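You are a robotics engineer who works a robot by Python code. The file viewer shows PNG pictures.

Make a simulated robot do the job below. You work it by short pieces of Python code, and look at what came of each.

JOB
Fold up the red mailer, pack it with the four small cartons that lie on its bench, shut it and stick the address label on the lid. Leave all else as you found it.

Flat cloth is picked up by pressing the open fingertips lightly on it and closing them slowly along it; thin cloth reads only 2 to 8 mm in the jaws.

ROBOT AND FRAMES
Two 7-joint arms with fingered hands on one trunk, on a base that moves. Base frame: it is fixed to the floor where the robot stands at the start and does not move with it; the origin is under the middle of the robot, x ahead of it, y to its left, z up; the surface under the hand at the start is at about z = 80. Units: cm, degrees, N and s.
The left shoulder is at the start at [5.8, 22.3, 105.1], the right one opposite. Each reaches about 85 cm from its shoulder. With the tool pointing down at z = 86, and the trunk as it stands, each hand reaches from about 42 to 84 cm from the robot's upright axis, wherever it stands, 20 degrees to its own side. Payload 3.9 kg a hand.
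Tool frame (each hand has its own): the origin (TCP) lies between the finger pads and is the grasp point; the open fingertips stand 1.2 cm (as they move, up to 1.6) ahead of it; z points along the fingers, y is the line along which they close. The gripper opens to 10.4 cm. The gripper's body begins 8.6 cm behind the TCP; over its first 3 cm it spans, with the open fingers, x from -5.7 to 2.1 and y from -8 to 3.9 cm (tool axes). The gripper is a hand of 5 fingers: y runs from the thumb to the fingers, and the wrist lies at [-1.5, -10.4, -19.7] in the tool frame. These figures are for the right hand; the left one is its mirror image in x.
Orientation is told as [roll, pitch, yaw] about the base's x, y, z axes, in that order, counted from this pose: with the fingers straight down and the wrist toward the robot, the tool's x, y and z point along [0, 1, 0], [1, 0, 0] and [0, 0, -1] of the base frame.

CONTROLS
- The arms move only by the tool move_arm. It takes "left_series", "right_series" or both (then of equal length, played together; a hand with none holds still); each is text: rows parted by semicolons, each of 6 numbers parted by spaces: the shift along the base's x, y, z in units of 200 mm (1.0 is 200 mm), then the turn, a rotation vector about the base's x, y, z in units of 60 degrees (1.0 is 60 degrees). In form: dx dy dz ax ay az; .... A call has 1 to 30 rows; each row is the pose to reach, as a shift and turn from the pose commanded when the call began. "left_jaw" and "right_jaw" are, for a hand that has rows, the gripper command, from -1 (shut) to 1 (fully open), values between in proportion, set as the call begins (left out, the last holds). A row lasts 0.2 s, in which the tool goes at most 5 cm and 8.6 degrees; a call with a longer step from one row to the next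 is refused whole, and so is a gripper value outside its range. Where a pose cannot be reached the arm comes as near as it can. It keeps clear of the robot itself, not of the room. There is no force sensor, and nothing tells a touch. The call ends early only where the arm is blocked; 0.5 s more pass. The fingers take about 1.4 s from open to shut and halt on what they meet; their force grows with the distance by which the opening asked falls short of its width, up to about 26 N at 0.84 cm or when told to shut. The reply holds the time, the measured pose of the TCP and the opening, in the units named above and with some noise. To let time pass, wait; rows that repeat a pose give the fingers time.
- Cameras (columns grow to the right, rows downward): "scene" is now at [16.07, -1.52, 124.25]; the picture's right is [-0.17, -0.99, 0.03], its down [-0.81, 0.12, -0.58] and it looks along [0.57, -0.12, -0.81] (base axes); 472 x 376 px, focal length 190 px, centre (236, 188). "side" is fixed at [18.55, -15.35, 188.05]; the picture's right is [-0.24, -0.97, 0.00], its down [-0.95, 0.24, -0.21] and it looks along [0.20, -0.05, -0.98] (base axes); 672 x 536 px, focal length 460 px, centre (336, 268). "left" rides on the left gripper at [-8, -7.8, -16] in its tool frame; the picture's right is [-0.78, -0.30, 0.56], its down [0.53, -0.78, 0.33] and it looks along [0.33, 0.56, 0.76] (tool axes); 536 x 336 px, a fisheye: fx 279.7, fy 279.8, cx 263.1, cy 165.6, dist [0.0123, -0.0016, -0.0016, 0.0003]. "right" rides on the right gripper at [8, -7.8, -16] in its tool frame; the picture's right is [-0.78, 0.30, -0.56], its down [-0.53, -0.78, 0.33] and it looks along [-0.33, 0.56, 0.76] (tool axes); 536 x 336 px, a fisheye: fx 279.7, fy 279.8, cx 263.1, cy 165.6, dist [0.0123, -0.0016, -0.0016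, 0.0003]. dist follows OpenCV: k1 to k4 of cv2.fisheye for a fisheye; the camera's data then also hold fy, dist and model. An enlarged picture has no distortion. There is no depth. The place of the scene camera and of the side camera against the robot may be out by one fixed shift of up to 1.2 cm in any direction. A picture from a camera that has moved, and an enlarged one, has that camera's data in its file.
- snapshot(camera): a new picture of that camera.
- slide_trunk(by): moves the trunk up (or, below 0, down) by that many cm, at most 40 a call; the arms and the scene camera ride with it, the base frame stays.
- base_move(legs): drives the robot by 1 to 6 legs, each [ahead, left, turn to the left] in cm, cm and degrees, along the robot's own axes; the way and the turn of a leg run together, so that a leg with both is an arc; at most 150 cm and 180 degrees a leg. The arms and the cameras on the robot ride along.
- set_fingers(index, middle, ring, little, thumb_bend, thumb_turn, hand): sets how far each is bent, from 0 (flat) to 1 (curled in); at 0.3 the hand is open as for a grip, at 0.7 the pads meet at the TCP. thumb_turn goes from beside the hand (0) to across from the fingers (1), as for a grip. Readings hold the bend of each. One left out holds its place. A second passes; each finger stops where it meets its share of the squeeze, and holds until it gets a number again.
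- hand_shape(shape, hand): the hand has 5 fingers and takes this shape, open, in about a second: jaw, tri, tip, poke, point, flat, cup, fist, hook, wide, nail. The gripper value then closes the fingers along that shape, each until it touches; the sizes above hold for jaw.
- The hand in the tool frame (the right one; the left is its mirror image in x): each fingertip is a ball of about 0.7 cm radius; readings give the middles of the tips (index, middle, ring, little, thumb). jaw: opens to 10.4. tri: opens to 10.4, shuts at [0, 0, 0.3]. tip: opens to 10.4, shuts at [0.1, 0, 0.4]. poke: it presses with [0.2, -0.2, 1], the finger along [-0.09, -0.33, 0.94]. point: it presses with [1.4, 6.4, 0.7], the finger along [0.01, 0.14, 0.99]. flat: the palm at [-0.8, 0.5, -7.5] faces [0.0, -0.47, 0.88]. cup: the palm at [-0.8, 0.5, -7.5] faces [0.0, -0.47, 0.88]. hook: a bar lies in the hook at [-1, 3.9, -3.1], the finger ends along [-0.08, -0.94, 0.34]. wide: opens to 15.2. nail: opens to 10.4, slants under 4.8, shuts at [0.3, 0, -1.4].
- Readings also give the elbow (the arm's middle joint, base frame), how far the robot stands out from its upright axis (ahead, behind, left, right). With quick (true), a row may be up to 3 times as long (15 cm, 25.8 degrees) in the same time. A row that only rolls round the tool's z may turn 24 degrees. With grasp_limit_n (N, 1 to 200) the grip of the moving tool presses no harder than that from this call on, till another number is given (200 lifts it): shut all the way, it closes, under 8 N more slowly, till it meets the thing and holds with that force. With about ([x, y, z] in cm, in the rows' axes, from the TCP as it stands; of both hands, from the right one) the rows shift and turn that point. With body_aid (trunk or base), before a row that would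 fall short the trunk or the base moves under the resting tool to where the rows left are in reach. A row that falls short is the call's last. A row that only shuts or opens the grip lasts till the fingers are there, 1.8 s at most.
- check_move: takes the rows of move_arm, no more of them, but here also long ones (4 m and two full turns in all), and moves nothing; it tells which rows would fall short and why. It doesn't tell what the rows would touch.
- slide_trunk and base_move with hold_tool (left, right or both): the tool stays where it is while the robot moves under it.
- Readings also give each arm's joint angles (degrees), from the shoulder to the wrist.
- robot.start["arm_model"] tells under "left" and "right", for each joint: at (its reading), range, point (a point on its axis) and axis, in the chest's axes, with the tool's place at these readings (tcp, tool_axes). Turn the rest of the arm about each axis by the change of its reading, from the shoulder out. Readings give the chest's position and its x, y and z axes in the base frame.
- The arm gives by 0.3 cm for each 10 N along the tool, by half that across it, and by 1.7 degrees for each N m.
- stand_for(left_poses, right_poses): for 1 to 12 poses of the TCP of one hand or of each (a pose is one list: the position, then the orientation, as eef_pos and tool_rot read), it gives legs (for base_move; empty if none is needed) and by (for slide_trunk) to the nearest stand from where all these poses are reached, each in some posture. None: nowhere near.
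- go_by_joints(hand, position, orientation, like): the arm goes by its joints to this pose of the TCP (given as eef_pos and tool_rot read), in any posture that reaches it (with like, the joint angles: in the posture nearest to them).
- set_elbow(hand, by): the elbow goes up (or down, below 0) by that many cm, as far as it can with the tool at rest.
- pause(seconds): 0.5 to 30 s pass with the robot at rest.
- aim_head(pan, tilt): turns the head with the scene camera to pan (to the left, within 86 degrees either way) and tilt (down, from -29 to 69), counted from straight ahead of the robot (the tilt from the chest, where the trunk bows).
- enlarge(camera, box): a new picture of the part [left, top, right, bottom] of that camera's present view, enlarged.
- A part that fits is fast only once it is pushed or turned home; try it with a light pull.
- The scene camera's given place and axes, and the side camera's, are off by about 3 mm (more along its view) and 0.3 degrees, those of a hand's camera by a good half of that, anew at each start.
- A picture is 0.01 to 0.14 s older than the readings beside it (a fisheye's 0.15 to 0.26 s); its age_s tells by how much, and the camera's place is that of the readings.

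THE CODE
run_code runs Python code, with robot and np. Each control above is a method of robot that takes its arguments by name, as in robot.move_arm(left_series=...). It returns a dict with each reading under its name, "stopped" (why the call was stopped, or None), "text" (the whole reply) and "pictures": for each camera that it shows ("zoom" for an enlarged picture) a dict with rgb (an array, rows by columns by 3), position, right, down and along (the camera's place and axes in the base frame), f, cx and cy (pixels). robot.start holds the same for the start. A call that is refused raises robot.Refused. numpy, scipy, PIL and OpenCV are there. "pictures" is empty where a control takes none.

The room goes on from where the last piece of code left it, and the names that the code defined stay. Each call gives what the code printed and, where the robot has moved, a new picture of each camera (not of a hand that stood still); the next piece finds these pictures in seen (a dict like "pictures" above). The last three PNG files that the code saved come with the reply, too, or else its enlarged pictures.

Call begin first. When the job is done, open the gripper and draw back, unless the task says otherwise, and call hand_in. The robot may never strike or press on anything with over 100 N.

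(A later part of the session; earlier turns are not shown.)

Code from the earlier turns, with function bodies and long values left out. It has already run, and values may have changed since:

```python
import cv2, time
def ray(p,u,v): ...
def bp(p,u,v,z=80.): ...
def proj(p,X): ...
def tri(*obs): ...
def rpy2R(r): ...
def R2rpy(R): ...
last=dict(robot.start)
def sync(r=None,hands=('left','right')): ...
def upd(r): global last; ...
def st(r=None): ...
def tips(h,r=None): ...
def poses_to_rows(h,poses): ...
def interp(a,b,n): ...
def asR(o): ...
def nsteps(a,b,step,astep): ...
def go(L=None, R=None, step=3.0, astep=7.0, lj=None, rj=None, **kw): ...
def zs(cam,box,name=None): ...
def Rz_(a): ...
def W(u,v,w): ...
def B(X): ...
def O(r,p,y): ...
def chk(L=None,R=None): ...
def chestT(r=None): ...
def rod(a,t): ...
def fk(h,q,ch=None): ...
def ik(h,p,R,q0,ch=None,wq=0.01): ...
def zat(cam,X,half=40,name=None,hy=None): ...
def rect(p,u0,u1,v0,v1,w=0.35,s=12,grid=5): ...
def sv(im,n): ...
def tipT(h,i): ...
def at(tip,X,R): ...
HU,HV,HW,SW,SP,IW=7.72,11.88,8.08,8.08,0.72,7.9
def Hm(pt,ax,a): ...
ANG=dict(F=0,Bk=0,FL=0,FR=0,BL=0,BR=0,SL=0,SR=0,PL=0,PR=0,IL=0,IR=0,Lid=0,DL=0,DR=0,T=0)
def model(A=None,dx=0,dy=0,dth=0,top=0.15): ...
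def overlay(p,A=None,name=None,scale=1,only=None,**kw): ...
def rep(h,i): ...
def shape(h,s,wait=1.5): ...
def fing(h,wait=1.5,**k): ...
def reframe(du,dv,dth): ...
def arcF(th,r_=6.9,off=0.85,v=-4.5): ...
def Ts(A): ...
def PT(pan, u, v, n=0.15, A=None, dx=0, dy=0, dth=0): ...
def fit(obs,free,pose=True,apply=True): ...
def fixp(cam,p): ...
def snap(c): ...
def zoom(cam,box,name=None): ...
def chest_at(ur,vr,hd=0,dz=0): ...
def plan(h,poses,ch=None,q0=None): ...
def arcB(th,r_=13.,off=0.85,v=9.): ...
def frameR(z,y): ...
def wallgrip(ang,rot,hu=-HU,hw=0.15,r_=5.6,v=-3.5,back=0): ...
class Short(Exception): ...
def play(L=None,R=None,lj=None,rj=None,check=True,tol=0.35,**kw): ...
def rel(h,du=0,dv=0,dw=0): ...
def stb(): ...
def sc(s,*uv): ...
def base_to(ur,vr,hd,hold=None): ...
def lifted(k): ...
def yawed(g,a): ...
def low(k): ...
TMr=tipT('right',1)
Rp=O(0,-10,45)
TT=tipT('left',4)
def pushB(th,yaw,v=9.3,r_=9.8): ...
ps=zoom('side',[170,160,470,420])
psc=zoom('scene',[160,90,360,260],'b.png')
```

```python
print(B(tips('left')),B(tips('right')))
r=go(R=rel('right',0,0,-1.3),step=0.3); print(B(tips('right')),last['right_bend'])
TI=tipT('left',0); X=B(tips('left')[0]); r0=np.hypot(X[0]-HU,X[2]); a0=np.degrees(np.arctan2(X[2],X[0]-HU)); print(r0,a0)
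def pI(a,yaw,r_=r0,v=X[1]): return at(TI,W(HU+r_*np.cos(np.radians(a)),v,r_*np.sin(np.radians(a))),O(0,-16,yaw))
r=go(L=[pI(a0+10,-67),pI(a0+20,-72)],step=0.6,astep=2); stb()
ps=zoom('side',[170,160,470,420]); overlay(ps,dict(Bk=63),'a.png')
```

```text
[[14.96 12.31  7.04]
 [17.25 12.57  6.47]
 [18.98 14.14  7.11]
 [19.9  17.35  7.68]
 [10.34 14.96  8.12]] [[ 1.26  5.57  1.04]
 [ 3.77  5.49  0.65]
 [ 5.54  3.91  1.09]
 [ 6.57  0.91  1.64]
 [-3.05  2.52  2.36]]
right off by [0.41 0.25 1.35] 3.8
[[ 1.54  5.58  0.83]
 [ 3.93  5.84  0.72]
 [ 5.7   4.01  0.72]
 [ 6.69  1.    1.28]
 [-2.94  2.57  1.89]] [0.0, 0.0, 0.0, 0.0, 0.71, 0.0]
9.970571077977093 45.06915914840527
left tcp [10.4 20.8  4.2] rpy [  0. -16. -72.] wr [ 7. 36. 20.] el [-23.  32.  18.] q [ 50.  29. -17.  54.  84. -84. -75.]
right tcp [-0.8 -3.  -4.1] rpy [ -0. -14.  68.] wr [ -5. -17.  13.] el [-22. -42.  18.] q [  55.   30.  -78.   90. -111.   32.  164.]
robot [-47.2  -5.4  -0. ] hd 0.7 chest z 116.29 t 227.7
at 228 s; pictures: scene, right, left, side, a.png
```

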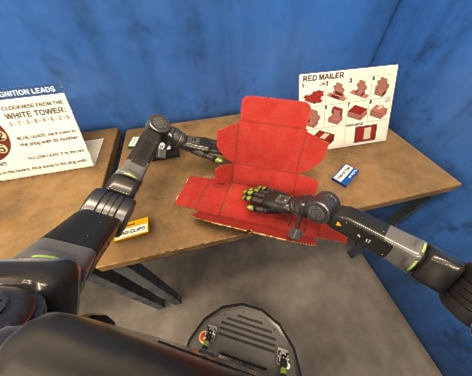

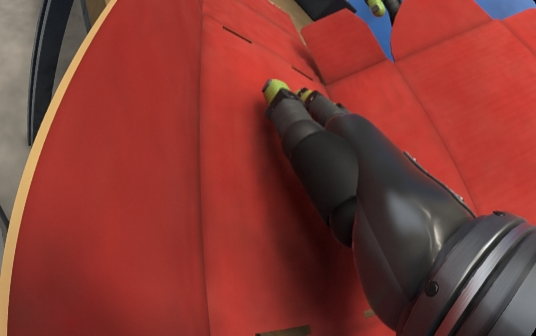

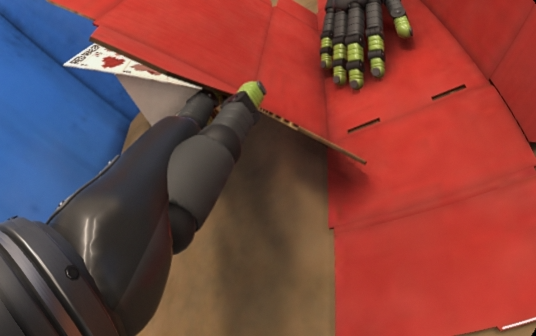

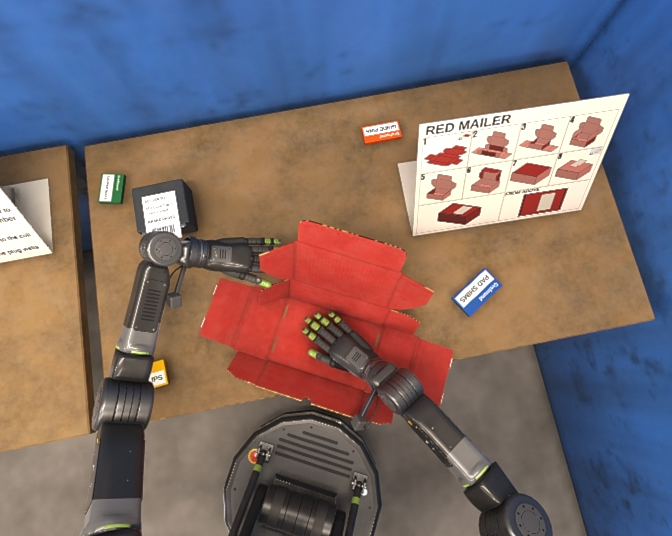

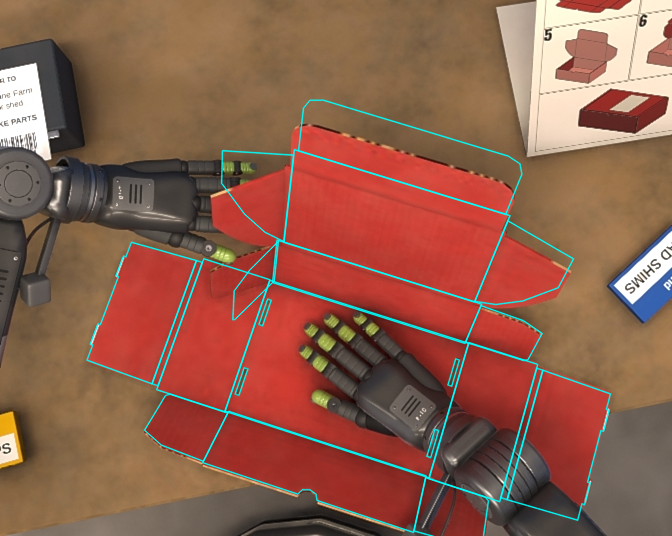

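```python
r=go(L=[pI(a0+32,-78,r_=10.4),pI(a0+45,-85,r_=11)],step=0.6,astep=2); stb(); print(B(tips('left')))
ps=zoom('side',[170,160,470,420]); overlay(ps,dict(Bk=92,BL=35),'a.png'); psc=zoom('scene',[160,90,360,260]); overlay(psc,dict(Bk=92,BL=35),'b.png',1.5);
```

```text
left tcp [ 8.  20.9  6.3] rpy [ -0. -16. -85.] wr [ 8. 37. 22.] el [-22.  32.  19.] q [ 54.  29. -19.  50.  87. -96. -84.]
right tcp [-0.7 -3.  -4. ] rpy [ -0. -14.  68.] wr [ -5. -17.  13.] el [-22. -42.  18.] q [  55.   29.  -78.   90. -111.   32.  164.]
robot [-47.2  -5.4  -0. ] hd 0.7 chest z 116.29 t 229.6
[[ 7.64 12.3  11.18]
 [ 9.92 11.49 10.69]
 [12.11 12.46 11.28]
 [14.15 15.11 11.83]
 [ 4.25 16.4  12.38]]
at 230 s; pictures: scene, left, side, a.png, b.png
```

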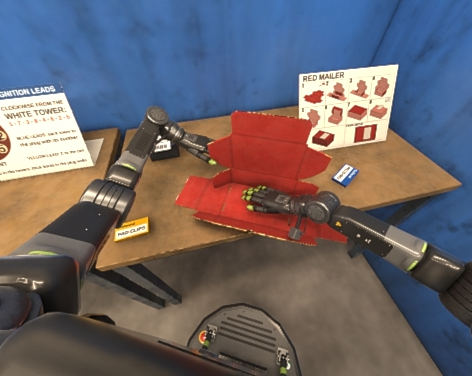

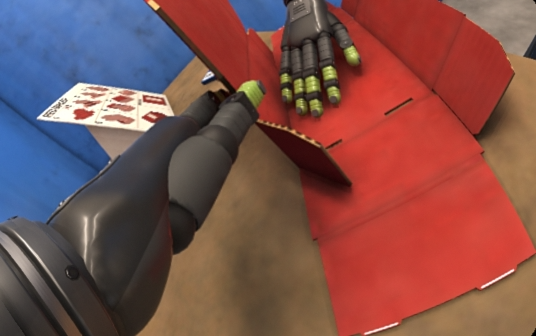

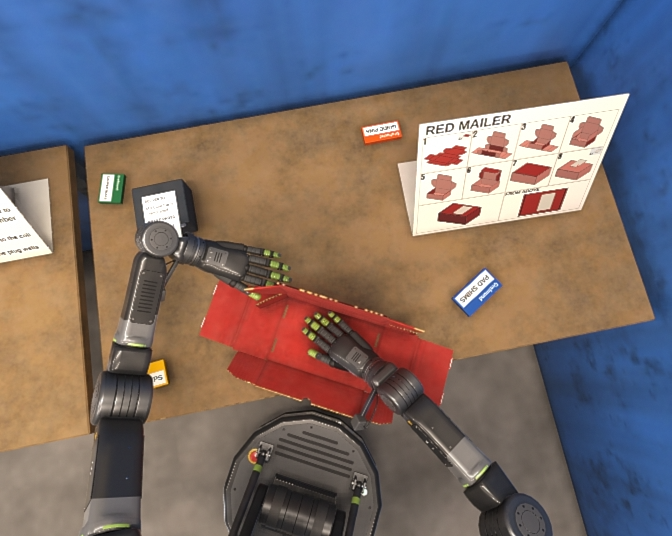

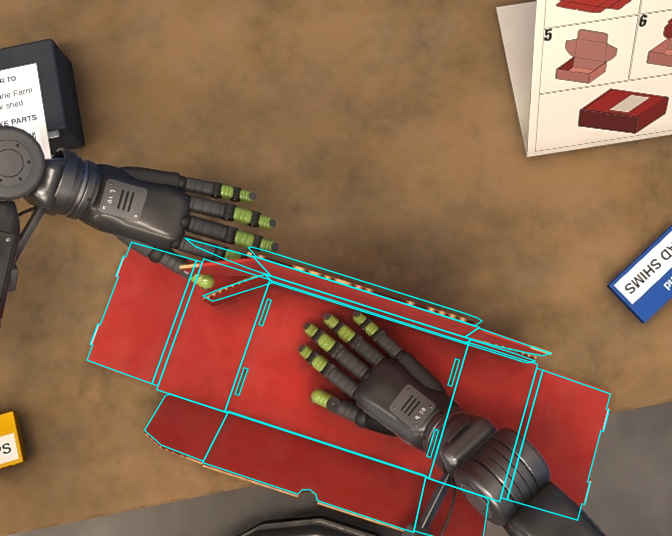

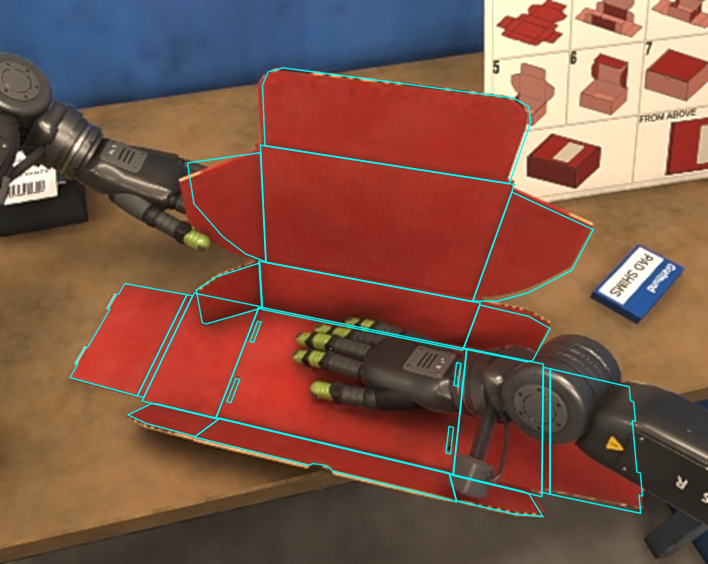

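```python
r=go(L=[pI(a0+32,-76,r_=11.5),pI(a0+18,-70,r_=11.5),pI(a0+3,-63,r_=11.5)],step=0.8,astep=2); print(B(tips('left')))
r=go(L=rel('left',-3,10,3),step=1.5); stb()
ps=zoom('side',[170,160,470,420]); overlay(ps,dict(Bk=55,BL=35),'a.png'); psc=zoom('scene',[160,90,360,260]); overlay(psc,dict(Bk=55,BL=35),'b.png',1.5);
```

```text
[[15.28 12.46  8.38]
 [17.73 12.48  8.11]
 [19.41 14.19  8.71]
 [20.32 17.4   9.28]
 [10.87 15.02  9.74]]
left tcp [ 9.5 30.6  6.7] rpy [  0. -16. -63.] wr [ 4. 45. 23.] el [-25.  36.  20.] q [ 50.  38. -13.  52.  87. -86. -75.]
right tcp [-0.8 -2.9 -3.8] rpy [ -1. -14.  68.] wr [ -5. -17.  13.] el [-21. -42.  18.] q [  55.   29.  -78.   90. -111.   32.  164.]
robot [-47.2  -5.4  -0. ] hd 0.7 chest z 116.31 t 235.3
at 235 s; pictures: scene, right, left, side, a.png, b.png
```

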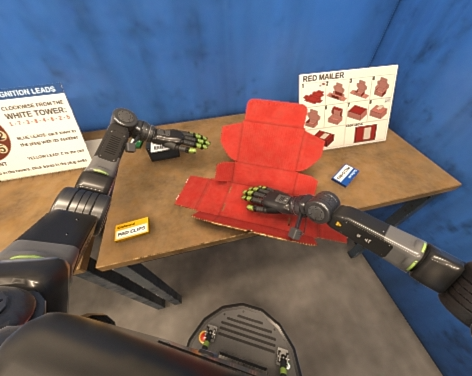

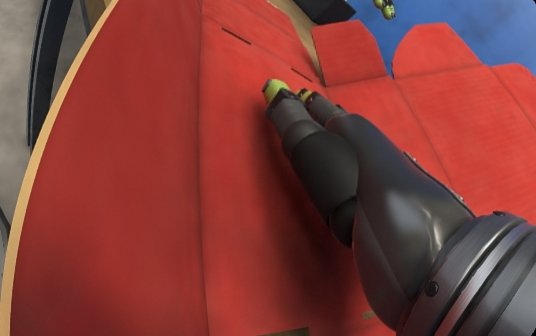

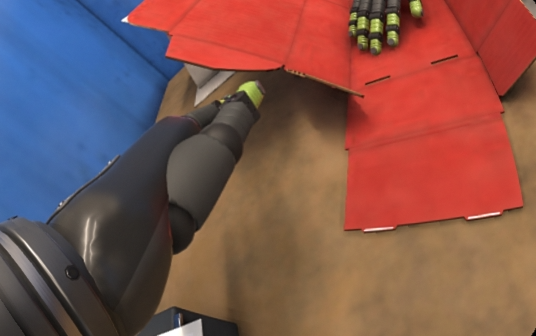

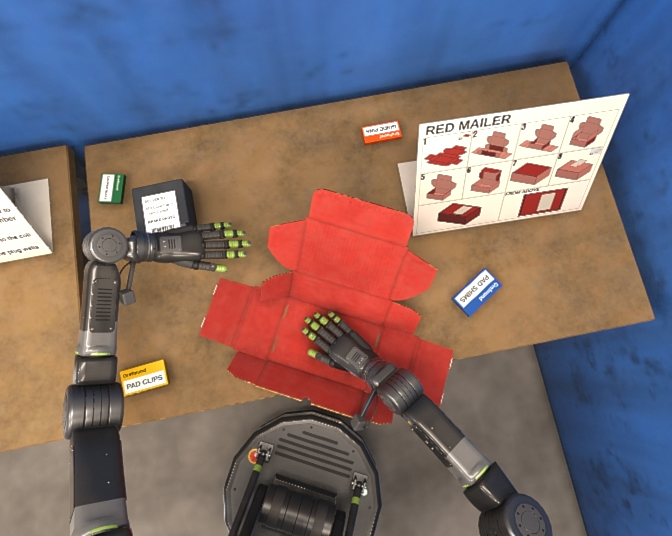

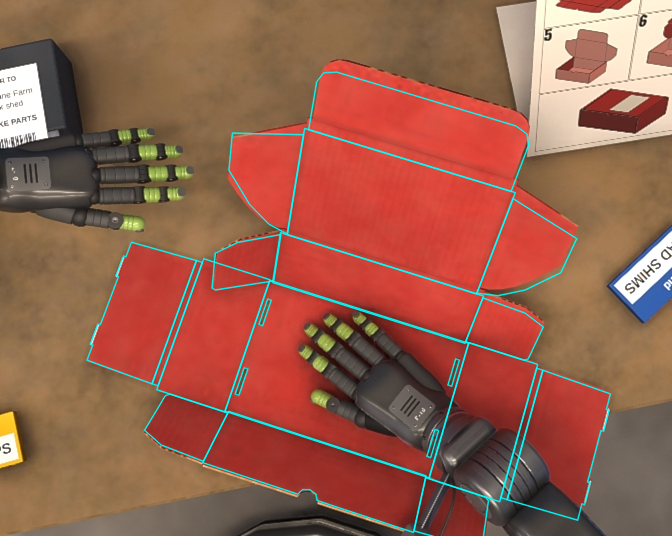

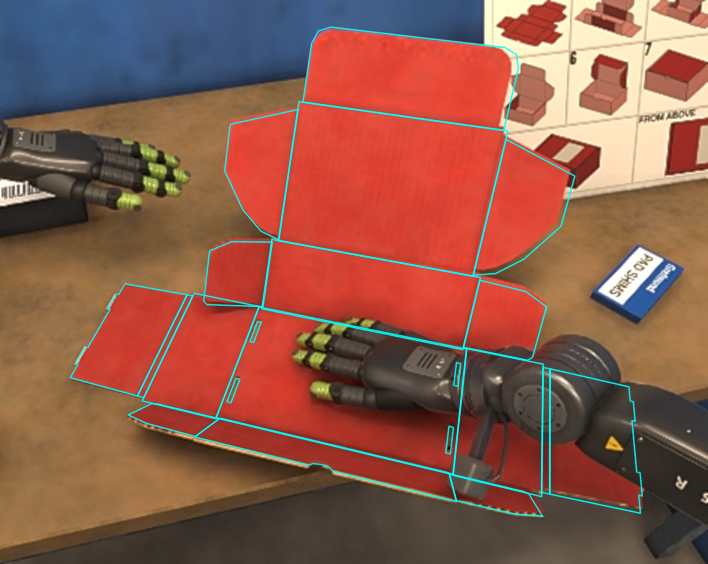

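```python
ANG['Bk']=52; ANG['BL']=35
r=go(L=rel('left',-4,0,10))
TW={}
for tb,tt in [(0.7,0.0),(0.3,0.0),(0.0,0.0),(0.0,0.35),(0.3,0.35),(0.6,0.35),(0.6,0.55),(0.3,0.55),(0.3,0.75),(0.6,0.75),(0.8,0.75),(0.8,1.0),(0.6,1.0),(0.4,1.0),(0.7,0)]:
    upd(robot.set_fingers(hand='left',thumb_bend=tb,thumb_turn=tt)); upd(robot.pause(seconds=1.0)); TW[(tb,tt)]=last['left_fingertips'][4]; print(tb,tt,last['left_bend'][4:],last['left_fingertips'][4])
```

```text
0.7 0.0 [0.33, 0.12] [-9.45, 0.99, -6.18]
0.3 0.0 [0.29, 0.01] [-10.83, -2.84, -7.97]
0.0 0.0 [0.01, 0.0] [-10.72, -4.64, -8.89]
0.0 0.35 [0.07, 0.38] [-8.73, -6.7, -4.74]
0.3 0.35 [0.29, 0.33] [-8.82, -4.95, -3.6]
0.6 0.35 [0.44, 0.31] [-7.78, -1.38, -2.84]
0.6 0.55 [0.38, 0.36] [-6.44, -1.94, -1.5]
0.3 0.55 [0.32, 0.57] [-6.55, -5.74, -1.71]
0.3 0.75 [0.3, 0.74] [-3.83, -6.14, -0.45]
0.6 0.75 [0.32, 0.85] [-3.46, -3.94, 0.2]
0.8 0.75 [0.82, 0.57] [-3.28, 0.23, -0.39]
0.8 1.0 [0.86, 0.47] [-4.22, 0.51, -0.88]
0.6 1.0 [0.39, 0.52] [-4.59, -2.2, -0.45]
0.4 1.0 [0.32, 1.0] [0.13, -5.27, 0.29]
0.7 0 [0.12, 0.9] [-2.31, -1.86, 0.48]
at 270 s; pictures: scene, left, side
```

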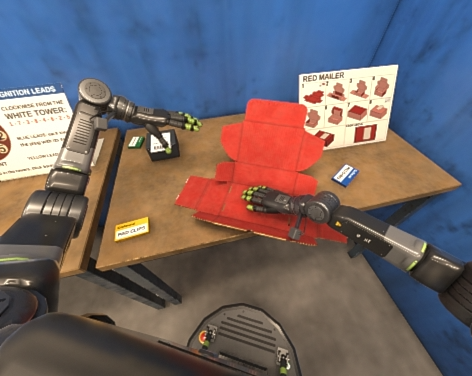

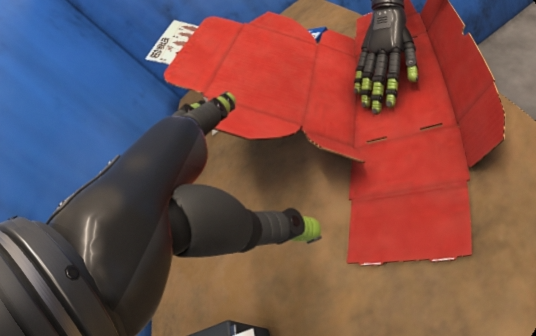

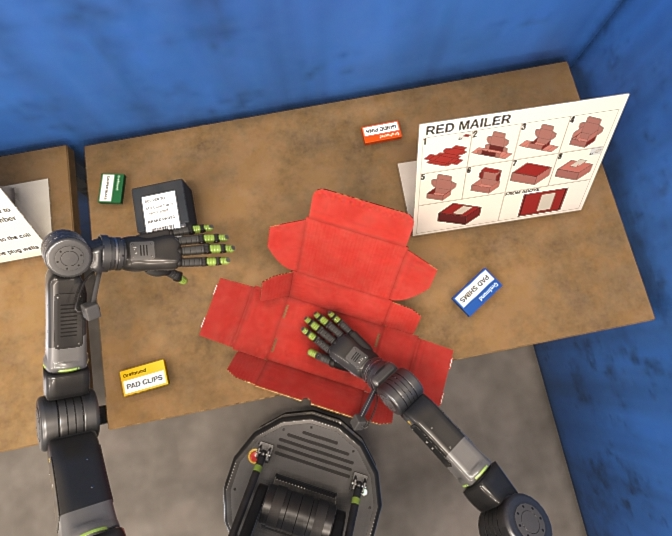

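```python
def rejoint(h,p,R,like):
    q,e=ik(h,p,R,like); print('q',q.round(0),round(e,2))
    r=upd(robot.go_by_joints(hand=h,position=list(map(float,p)),orientation=list(map(float,R2rpy(R))),like=list(map(float,q)))); sync(hands=[h]); stb()
upd(robot.hand_shape(shape='poke',hand='left'))
r=go(R=rel('right',0,0,4),step=0.8)
r=go(R=[rel('right',-3,-3,10),(W(-8,-24,22),O(0,-10,55))]); stb()
rejoint('right',W(-8,-24,22),O(0,-10,55),[70,40,-40,100,70,-60,0])
```

```text
left tcp [ 5.6 30.5 16.6] rpy [ -0. -16. -63.] wr [-0. 45. 33.] el [-28.  40.  21.] q [ 48.  45.  -9.  72.  91. -92. -58.]
right tcp [ -7.9 -24.1  22.2] rpy [  0. -10.  55.] wr [-15. -36.  40.] el [-28. -45.  14.] q [  37.   31.    1.  127. -107.  105.  172.]
robot [-47.2  -5.4  -0. ] hd 0.7 chest z 116.13 t 275.8
q [ 56.  67. -39. 127.  90. -64.  -1.] 0.02
left tcp [ 5.6 30.5 16.6] rpy [ -0. -16. -63.] wr [-0. 45. 33.] el [-28.  40.  21.] q [ 48.  45.  -9.  72.  91. -92. -58.]
right tcp [ -7.9 -24.1  22. ] rpy [  0. -10.  55.] wr [-15. -36.  40.] el [-33. -58.  29.] q [ 56.  68. -39. 127.  90. -64.  -2.]
robot [-47.2  -5.4  -0. ] hd 0.7 chest z 116.13 t 281.0
at 281 s; pictures: scene, right, left, side
```

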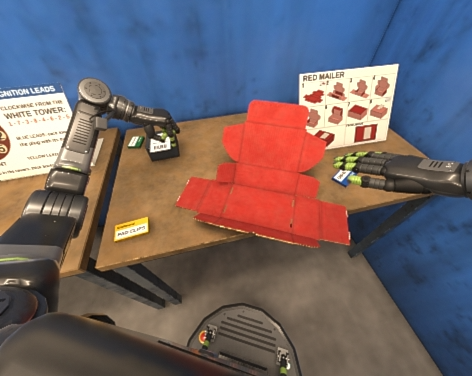

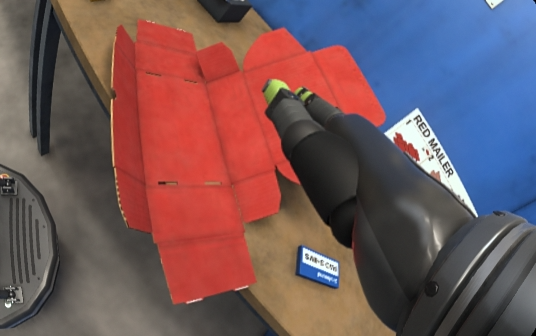

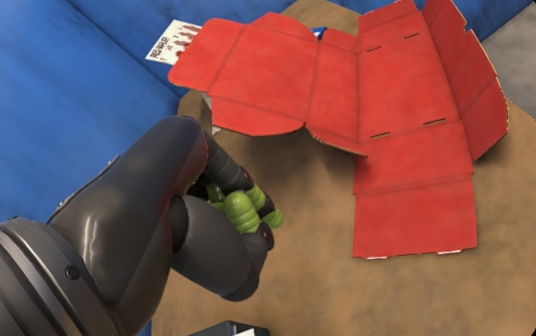

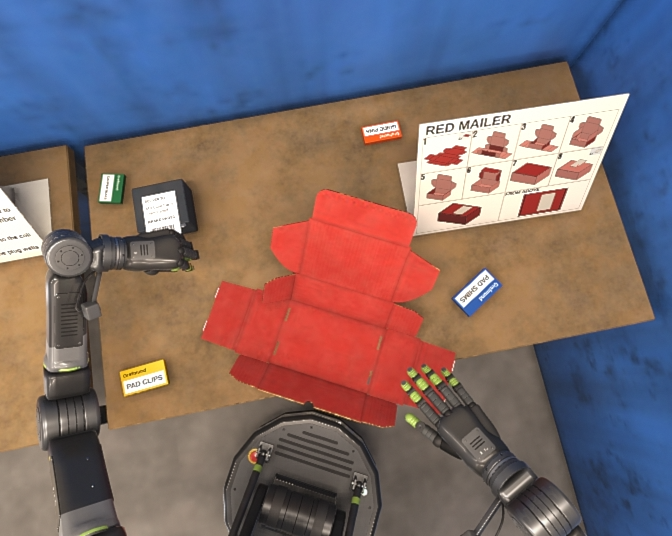

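```python
from scipy.optimize import minimize
def classes(p):
    im=cv2.GaussianBlur(p['rgb'],(3,3),0).astype(np.float32)+1; R,G,Bl=im[...,0],im[...,1],im[...,2]
    red=(R>1.9*G)&(R>1.9*Bl)&(R>35)&(G<1.45*Bl+6)
    bg=((R>1.12*G)&(R<1.6*G)&(G>1.15*Bl)&(R>55))|((Bl>1.5*R)&(Bl>60))
    return red,bg
def sil(p,M,ss=1):
    H,Wd=p['rgb'].shape[:2]; m=np.zeros((H,Wd),np.uint8); fish='dist' in p and p['dist'] is not None and np.any(p['dist'])
    for k,q in M.items():
        if k.startswith('slot'): continue
        if fish: q=np.vstack([np.linspace(q[i],q[(i+1)%len(q)],5)[:-1] for i in range(len(q))])
        if np.any((q-p['position'])@p['along']<1): continue
        cv2.fillPoly(m,[np.round((proj(p,q)-0.5)*16).astype(np.int32)],255,cv2.LINE_AA,4)
    return m.astype(np.float32)/255
def autofit(pics,free=(),pose=True,apply=True):
    names=list(free); cl=[classes(p) for p in pics]
    def cost(x):
        A={k:ANG[k]+x[i]*5 for i,k in enumerate(names)}; d=x[len(names):] if pose else (0,0,0)
        M=model(A,d[0],d[1],d[2]*2,top=0); c=0
        for p,(red,bg) in zip(pics,cl):
            s=sil(p,M); c+=((1-s)[red].sum()+s[bg].sum())/max(red.sum(),1)
        return c
    n=len(names)+(3 if pose else 0); x=np.zeros(n); c0=cost(x)
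    for stp in (1.0,0.4,0.15,0.05):
        for it in range(25):
            imp=False
            for i in range(n):
                for sg in (1,-1):
                    y=x.copy(); y[i]+=sg*stp; c=cost(y)
                    if c<c0-1e-7: x,c0,imp=y,c,True; break
            if not imp: break
    res={k:round(ANG[k]+x[i]*5,1) for i,k in enumerate(names)}; d=x[len(names):]*[1,1,2] if pose else None
    print('fit',{k:float(v) for k,v in res.items()},d,'cost %.3f'%c0)
    if apply:
        ANG.update(res)
        if pose: reframe(*d)
def views(hands=(),name=True):
    ps=zat('side',W(3,0,5),135); psc=zat('scene',W(3,0,6),115); return [ps,psc]+[snap(h) for h in hands]
def show(P,name='a.png',A=None):
    ims=[overlay(p,A or {}) for p in P]; H=max(i.shape[0] for i in ims[:2])
    ims=[cv2.resize(i,(int(i.shape[1]*H/i.shape[0]),H),interpolation=cv2.INTER_CUBIC) for i in ims[:2]]
    sv(np.hstack(ims),name)
t=time.time(); P=views(('left','right')); autofit(P,['F','Bk','BL','DL']); print(time.time()-t); show(P)
```

```text
fit {'F': 46.3, 'Bk': 49.5, 'BL': 39.8, 'DL': 17.2} [-0.3  -0.55  0.8 ] cost 0.108
{'c': array([ 24.33, -15.25,  80.05]), 'th': np.float64(-30.959047151173134)}
14.274573802947998
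at 281 s; pictures: a.png
```

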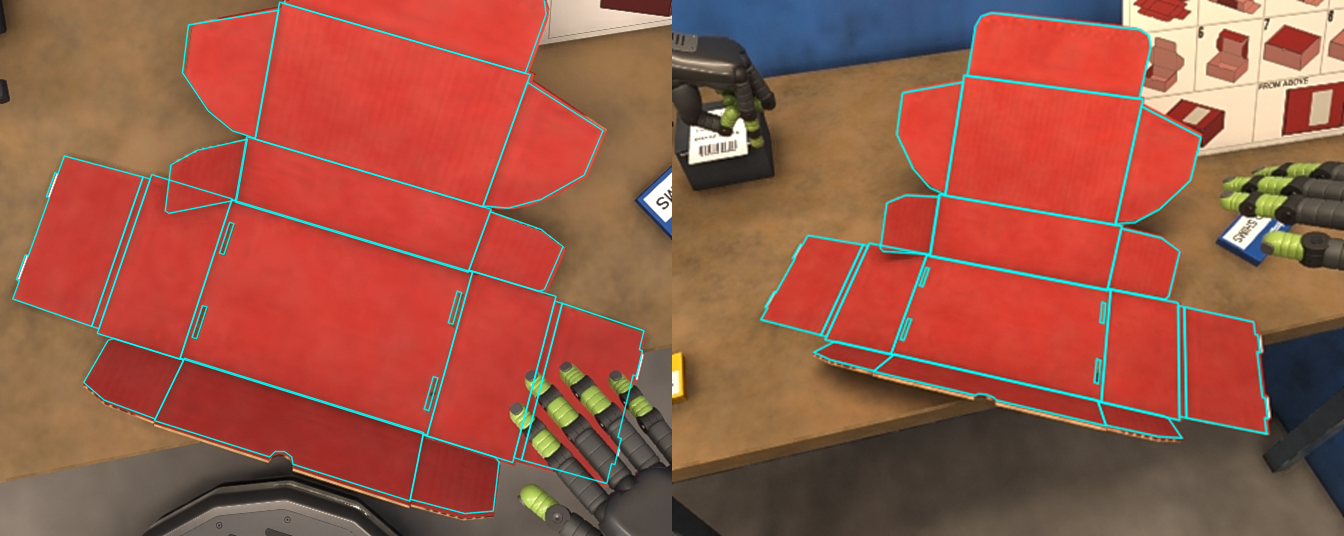

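```python
upd(robot.hand_shape(shape='point',hand='left')); shape('right','point',1.5); fing('left',1.5,index=0.0)
TRp=tipT('right',0); TLp=tipT('left',0); Rq=O(0,0,80)
def onF(th,r_=5.6,off=0.85,v=9):
    t=np.radians(th); return W(-HU-r_*np.cos(t)+off*np.sin(t),v,0.15+r_*np.sin(t)+off*np.cos(t))
r=go(R=[at(TRp,W(-11,0,16),Rq),at(TRp,onF(46)+[0,0,3],Rq)],L=at(TLp,W(-6,20,14),O(0,-20,-10))); stb()
r=go(R=[at(TRp,onF(a),Rq) for a in (46,35,25,15,7,0)],step=0.6); r=go(R=rel('right',0,0,-0.5),step=0.3); print(B(tips('right')))
```

```text
right point [0.29, 1.0, 1.0, 1.0, 0.99, 0.87] [[1.4, 6.35, -0.03], [-0.99, -0.7, -5.77], [-2.45, -0.96, -6.18], [-3.71, -0.94, -6.66], [1.84, 3.12, -2.68]]
left [0.0, 1.0, 1.0, 1.0, 0.99, 0.88] [[-1.26, 9.91, -2.74], [0.96, -0.73, -5.72], [2.54, -1.0, -6.33], [3.66, -0.86, -6.71], [-1.69, 3.08, -2.68]]
Traceback (most recent call last):
  File "code61", line 6, in <module>
    r=go(R=[at(TRp,W(-11,0,16),Rq),at(TRp,onF(46)+[0,0,3],Rq)],L=at(TLp,W(-6,20,14),O(0,-20,-10))); stb()
  File "code6", line 58, in go
    return play(LL or None,RR or None,lj,rj,**kw)
  File "code38", line 12, in play
    raise Short('CHECK n=%d '%len(idx)+' | '.join(l for l in c['text'].split('\n') if 'fingertips' not in l))
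Short: CHECK n=13 left hand would fall short: row 8, 9, 10, 11, 12, 13 (row 8: joint 4 at its end (1 is at the shoulder); short by 1.8 cm and 4.0 degrees; the last pose is in reach with the trunk moved by 5.0 cm; with body_aid the robot looks for a place from which the rows are in reach)
at 287 s; pictures: scene, right, left, side
```

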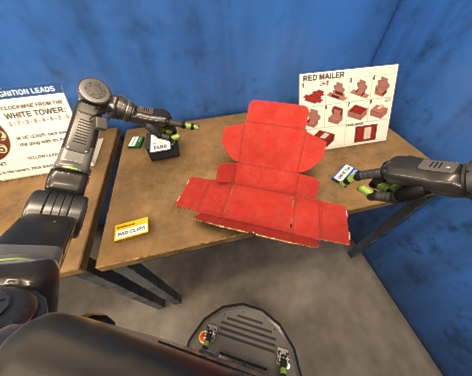

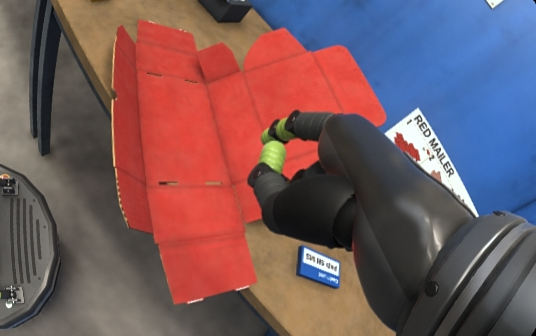

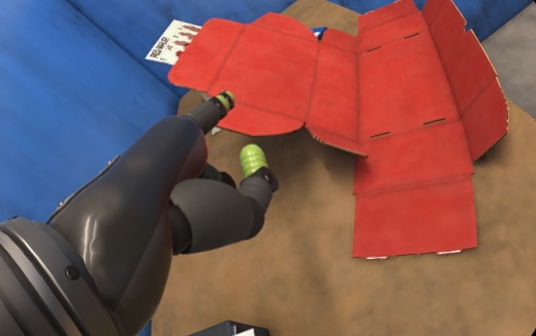

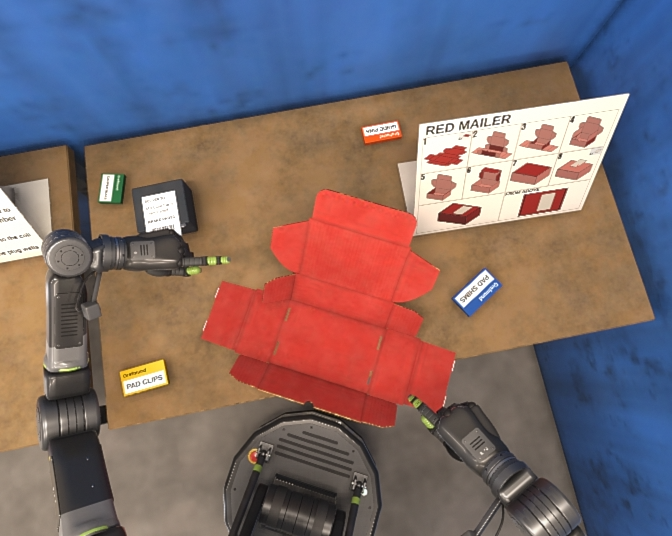

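```python
base_to(-57,-3,0)
r=go(R=[at(TRp,W(-11,0,16),Rq),at(TRp,onF(46)+[0,0,3],Rq)],L=at(TLp,W(-6,21,14),O(0,-20,-15))); stb()
r=go(R=[at(TRp,onF(a),Rq) for a in (46,35,25,15,7,0)],step=0.6); r=go(R=rel('right',0,0,-0.5),step=0.3); print(B(tips('right')))
```

```text
[]
left tcp [-3.8 32.2 16.6] rpy [ -0. -16. -64.] wr [-9. 47. 33.] el [-37.  42.  21.] q [ 48.  45.  -9.  72.  91. -92. -58.]
right tcp [-18.2 -22.1  22.1] rpy [  0. -10.  54.] wr [-25. -34.  40.] el [-44. -56.  29.] q [ 56.  68. -39. 127.  90. -64.  -1.]
robot [-57.7  -3.6  -0. ] hd 0.2 chest z 116.23 t 288.9
left tcp [-13.9  24.5   8.1] rpy [ -0. -20. -15.] wr [-30.  30.  23.] el [-55.  38.   9.] q [ -2.  36.   7. 129.  38. -63.   5.]
right tcp [-10.7   2.6   7.7] rpy [ 0. -0. 80.] wr [-11.  -8.  27.] el [-27. -33.  21.] q [ 63.  16. -64.  88.  72. -69. -20.]
robot [-57.7  -3.6  -0. ] hd 0.2 chest z 116.23 t 291.8
[[-13.33   8.94   0.89]
 [-12.27   1.65   6.56]
 [-10.88   1.13   6.97]
 [ -9.64   0.92   7.45]
 [-14.37   5.95   3.52]]
at 296 s; pictures: scene, right, left, side
```

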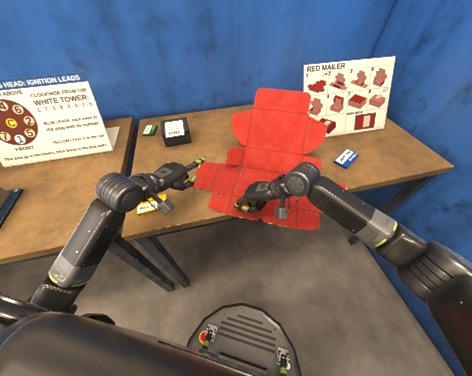

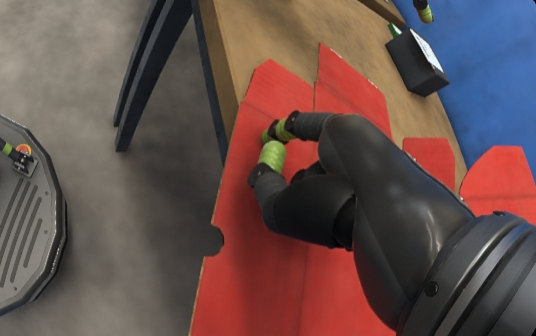

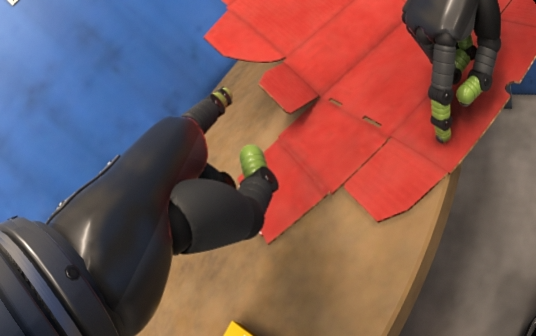

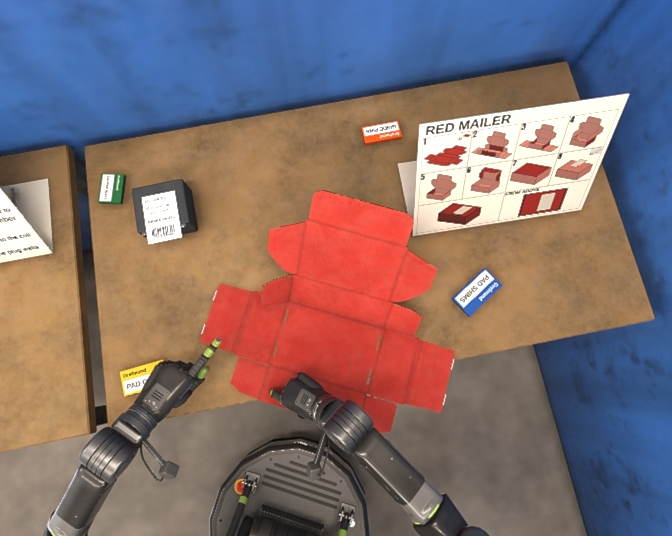

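```python
P=views(('left',)); ANG['F']=0; autofit(P,['Bk'],apply=False)
r=go(R=[at(TRp,onF(a),Rq) for a in (7,15,25,35,46)]+[at(TRp,onF(46)+[0,0,6],Rq),at(TRp,W(-14,-16,16),O(0,0,60))],step=1.5)
ANG['F']=35
P=views(('left',)); autofit(P,['F','Bk']); show(P)
```

```text
fit {'Bk': 50.2} [-0.25  0.2   0.6 ] cost 0.142
fit {'F': 12.0, 'Bk': 49.8} [-0.3   0.15  0.8 ] cost 0.096
{'c': array([ 24.15, -14.96,  80.05]), 'th': np.float64(-30.159047151173134)}
at 303 s; pictures: scene, right, side, a.png
```

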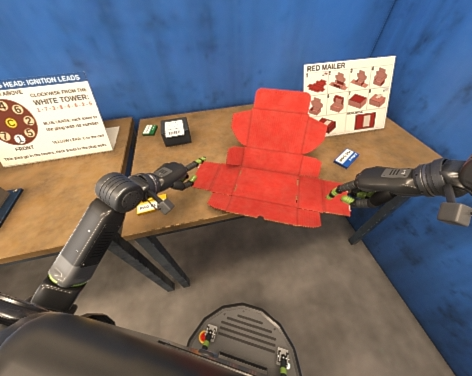

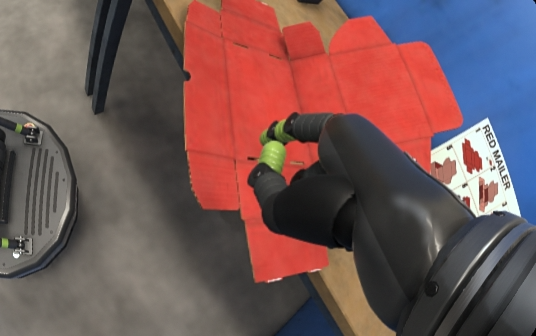

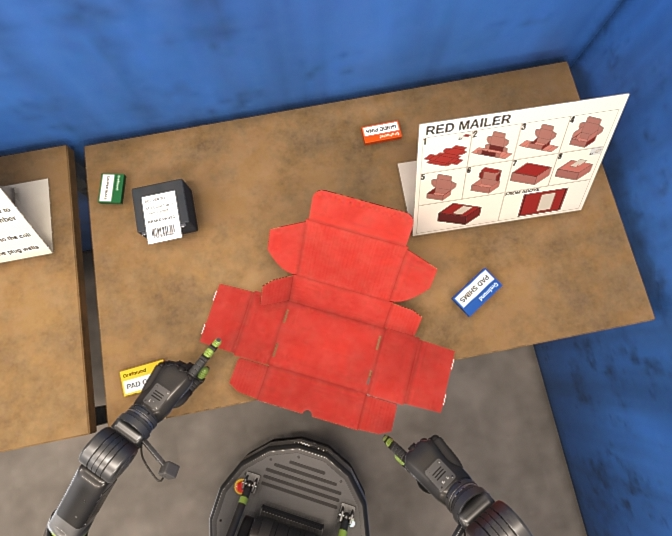

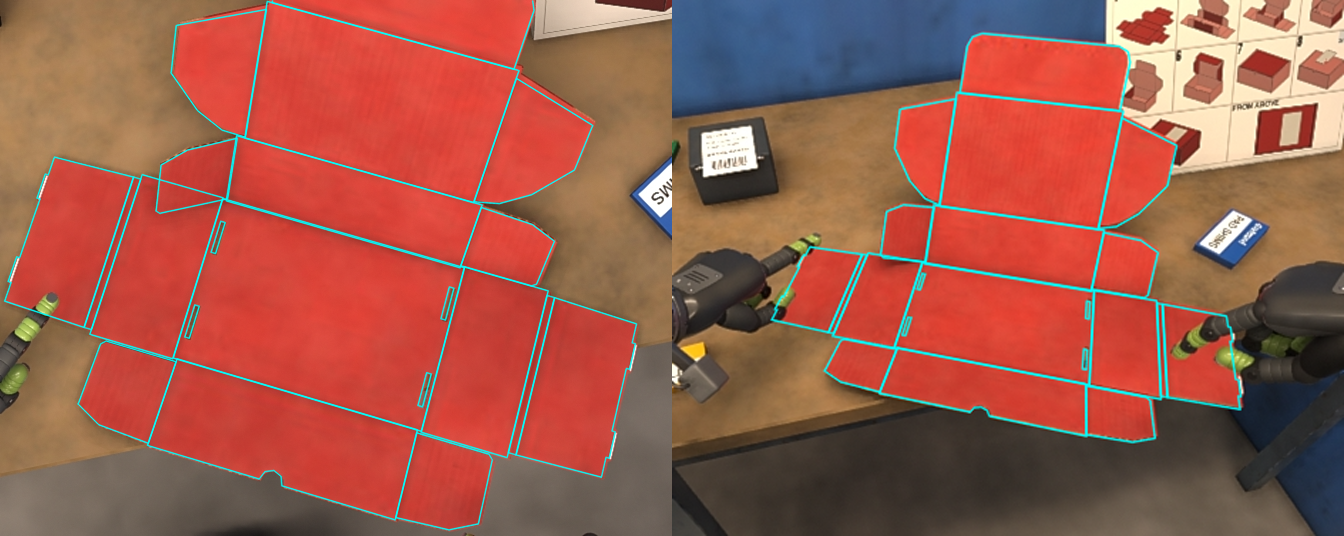

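```python
shape('right','flat',2); TMr=tipT('right',1); Rp=O(0,-10,45)
r=go(R=[at(TMr,W(-2,0,12),Rp),at(TMr,W(0.5,4,3),Rp)]); r=go(R=at(TMr,W(0.5,4,-0.6),Rp),step=0.6,tol=2)
def earB(beta,s_=1,r_=4.5,s=5.8,off=0.85,th=None):
    t=np.radians(ANG['Bk'] if th is None else th); b=np.radians(beta)
    n=s*np.sin(b)+off*np.cos(b); v=11.5+s*np.cos(b)-off*np.sin(b)
    return W(HU+r_*np.cos(t)-n*np.sin(t),s_*v,0.15+r_*np.sin(t)+n*np.cos(t))
Re=O(0,-5,-10)
r=go(L=[at(TLp,earB(40,off=4)+[0,0,2],Re),at(TLp,earB(40,off=1.8),Re)])
r=go(L=[at(TLp,earB(b),Re) for b in (40,30,20,10,0,-8)],step=0.5); upd(robot.pause(seconds=2))
z=zat('right',earB(0),60,'b.png')
r=go(L=[at(TLp,earB(20,off=3),Re),at(TLp,W(0,20,10),Re)],step=1.5)
P=views(('left',)); ANG['BL']=12; autofit(P,['BL','Bk']); show(P)
```

```text
right flat [0.01, 0.0, 0.0, 0.0, 0.32, 0.0] [[1.06, 9.59, -2.47], [-1.15, 10.59, -1.85], [-3.31, 9.77, -2.33], [-5.51, 7.6, -3.61], [4.07, 5.68, -4.69]]
right off by [0.07 0.09 0.6 ] 1.8
fit {'BL': 9.2, 'Bk': 44.3} [0. 0. 0.] cost 0.150
{'c': array([ 24.15, -14.96,  80.05]), 'th': np.float64(-30.159047151173134)}
at 320 s; pictures: scene, right, left, side, b.png, a.png
```

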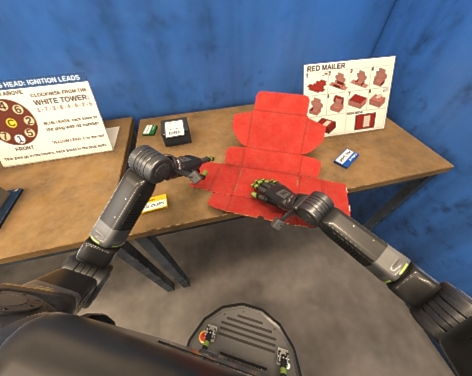

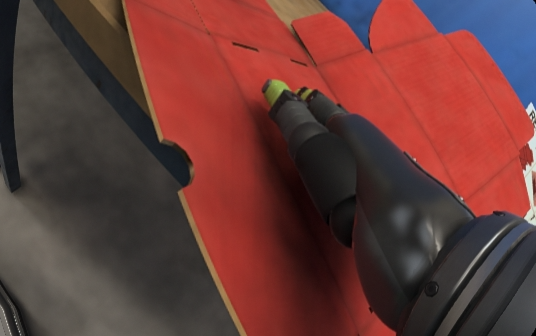

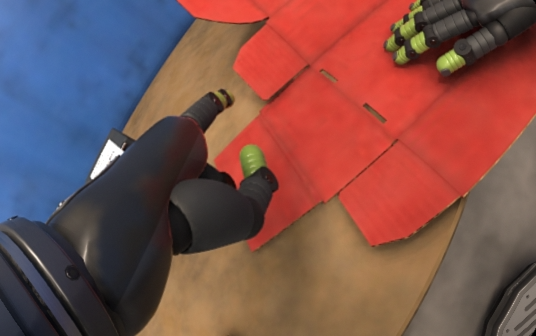

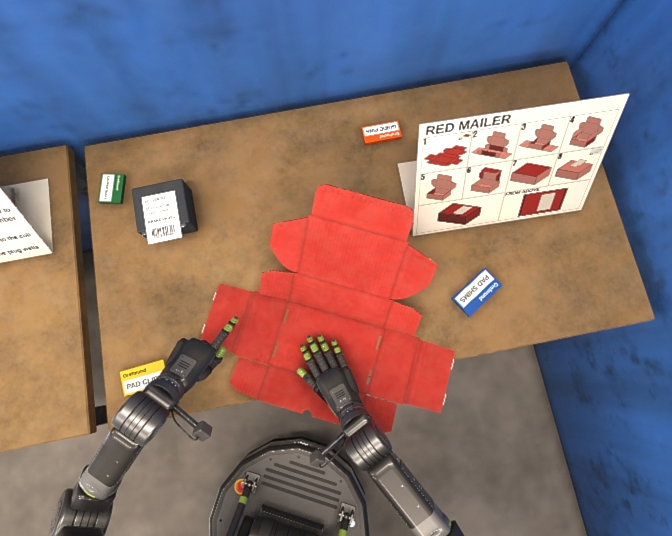

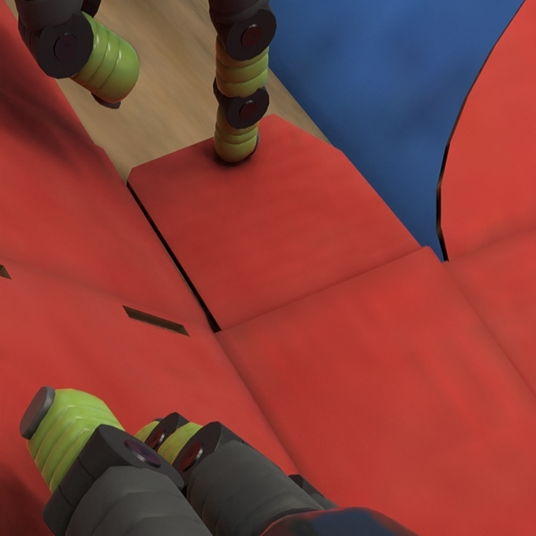

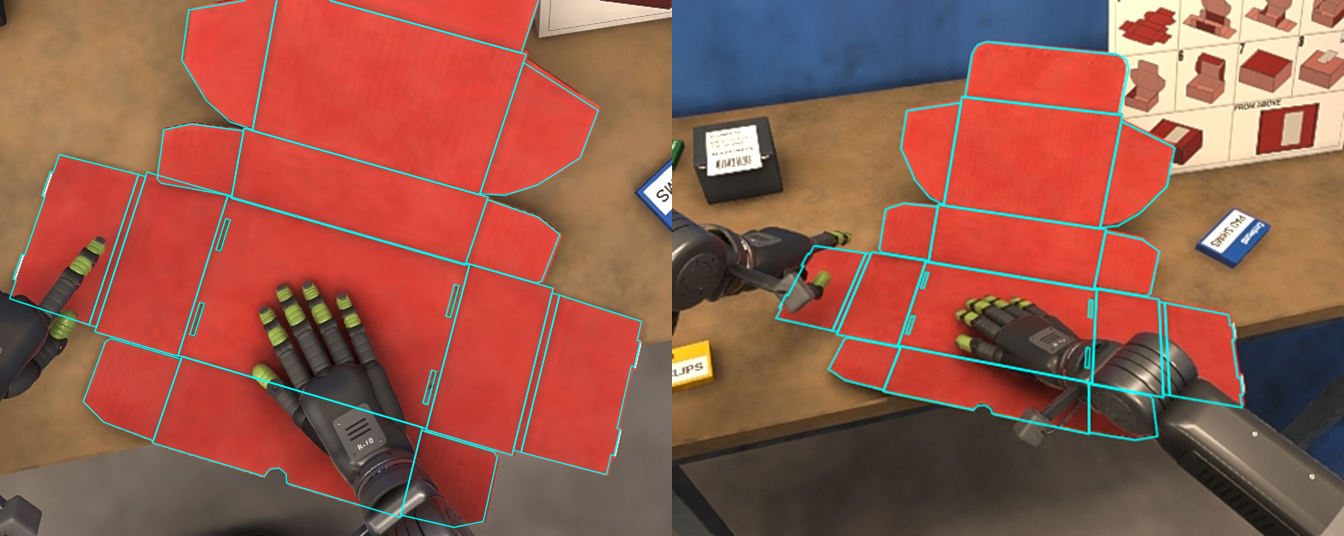

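```python
r=go(L=at(TLp,W(-3,26,17),O(0,-18,-60)),R=at(TMr,W(0.5,4,3),Rp))
base_to(-43,-3,-6,'right')
def pB(th,yaw,pit,v=8.5,r_=10.,off=0.8): return at(TLp,arcB(th,r_=r_,off=off,v=v),O(0,pit,yaw))
path=[pB(44,-80,-17,off=3),pB(44,-80,-17),pB(60,-82,-17),pB(90,-86,-16),pB(110,-86,-12),pB(125,-86,-5),pB(150,-86,10),pB(168,-86,15)]
plan('left',[pB(44,-80,-17,off=3,v=20)]+path)
```

```text
[]
left tcp [11.4 28.9 11.4] rpy [ -0. -18. -65.] wr [ 6. 44. 27.] el [-22.  41.  17.] q [ 32.  45.   2.  79.  91. -87. -60.]
right tcp [-7.3 -2.3 -0.8] rpy [  0. -10.  45.] wr [-16. -13.  17.] el [-28. -40.  11.] q [ 35.  27. -68. 120.  21. -61.  27.]
robot [-42.8  -2.6  -0. ] hd -6.3 chest z 116.18 t 326.5
tcp [17. 29. -1.] err 0.2 [  58.   33.  -11.   24.   81.  -92. -102.] wr [15. 44. 15.] el [-12.  34.  21.] cam [ 7. 39. 12.]
tcp [17. 17. -1.] err 0.0 [ 47.  26. -11.  49.  80. -86. -84.] wr [15. 33. 15.] el [-15.  31.  16.] cam [ 7. 28. 12.]
tcp [15. 17.  1.] err 0.0 [ 43.  28. -10.  58.  81. -87. -79.] wr [14. 33. 17.] el [-16.  32.  15.] cam [ 5. 28. 14.]
tcp [13. 17.  3.] err 0.0 [ 41.  30.  -9.  65.  82. -89. -75.] wr [13. 33. 19.] el [-17.  33.  14.] cam [ 4. 28. 16.]
tcp [ 9. 17.  5.] err 0.0 [ 35.  33.  -7.  77.  85. -93. -70.] wr [10. 33. 21.] el [-20.  35.  13.] cam [ 0. 29. 18.]
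tcp [ 6. 18.  5.] err 0.0 [ 29.  36.  -6.  88.  84. -93. -64.] wr [ 6. 32. 22.] el [-22.  36.  13.] cam [-3. 28. 19.]
tcp [ 3. 18.  5.] err 0.0 [ 27.  38.  -8.  97.  81. -95. -58.] wr [ 4. 30. 24.] el [-23.  38.  13.] cam [-5. 27. 20.]
tcp [ 0. 19.  5.] err 0.0 [  27.   41.  -14.  107.   71. -100.  -48.] wr [ 1. 26. 26.] el [-24.  39.  14.] cam [-8. 23. 22.]
tcp [-1. 19.  3.] err 0.0 [  26.   41.  -17.  109.   67. -100.  -46.] wr [-0. 24. 25.] el [-24.  39.  13.] cam [-10.  22.  20.]
at 327 s; pictures: scene, right, left, side
```

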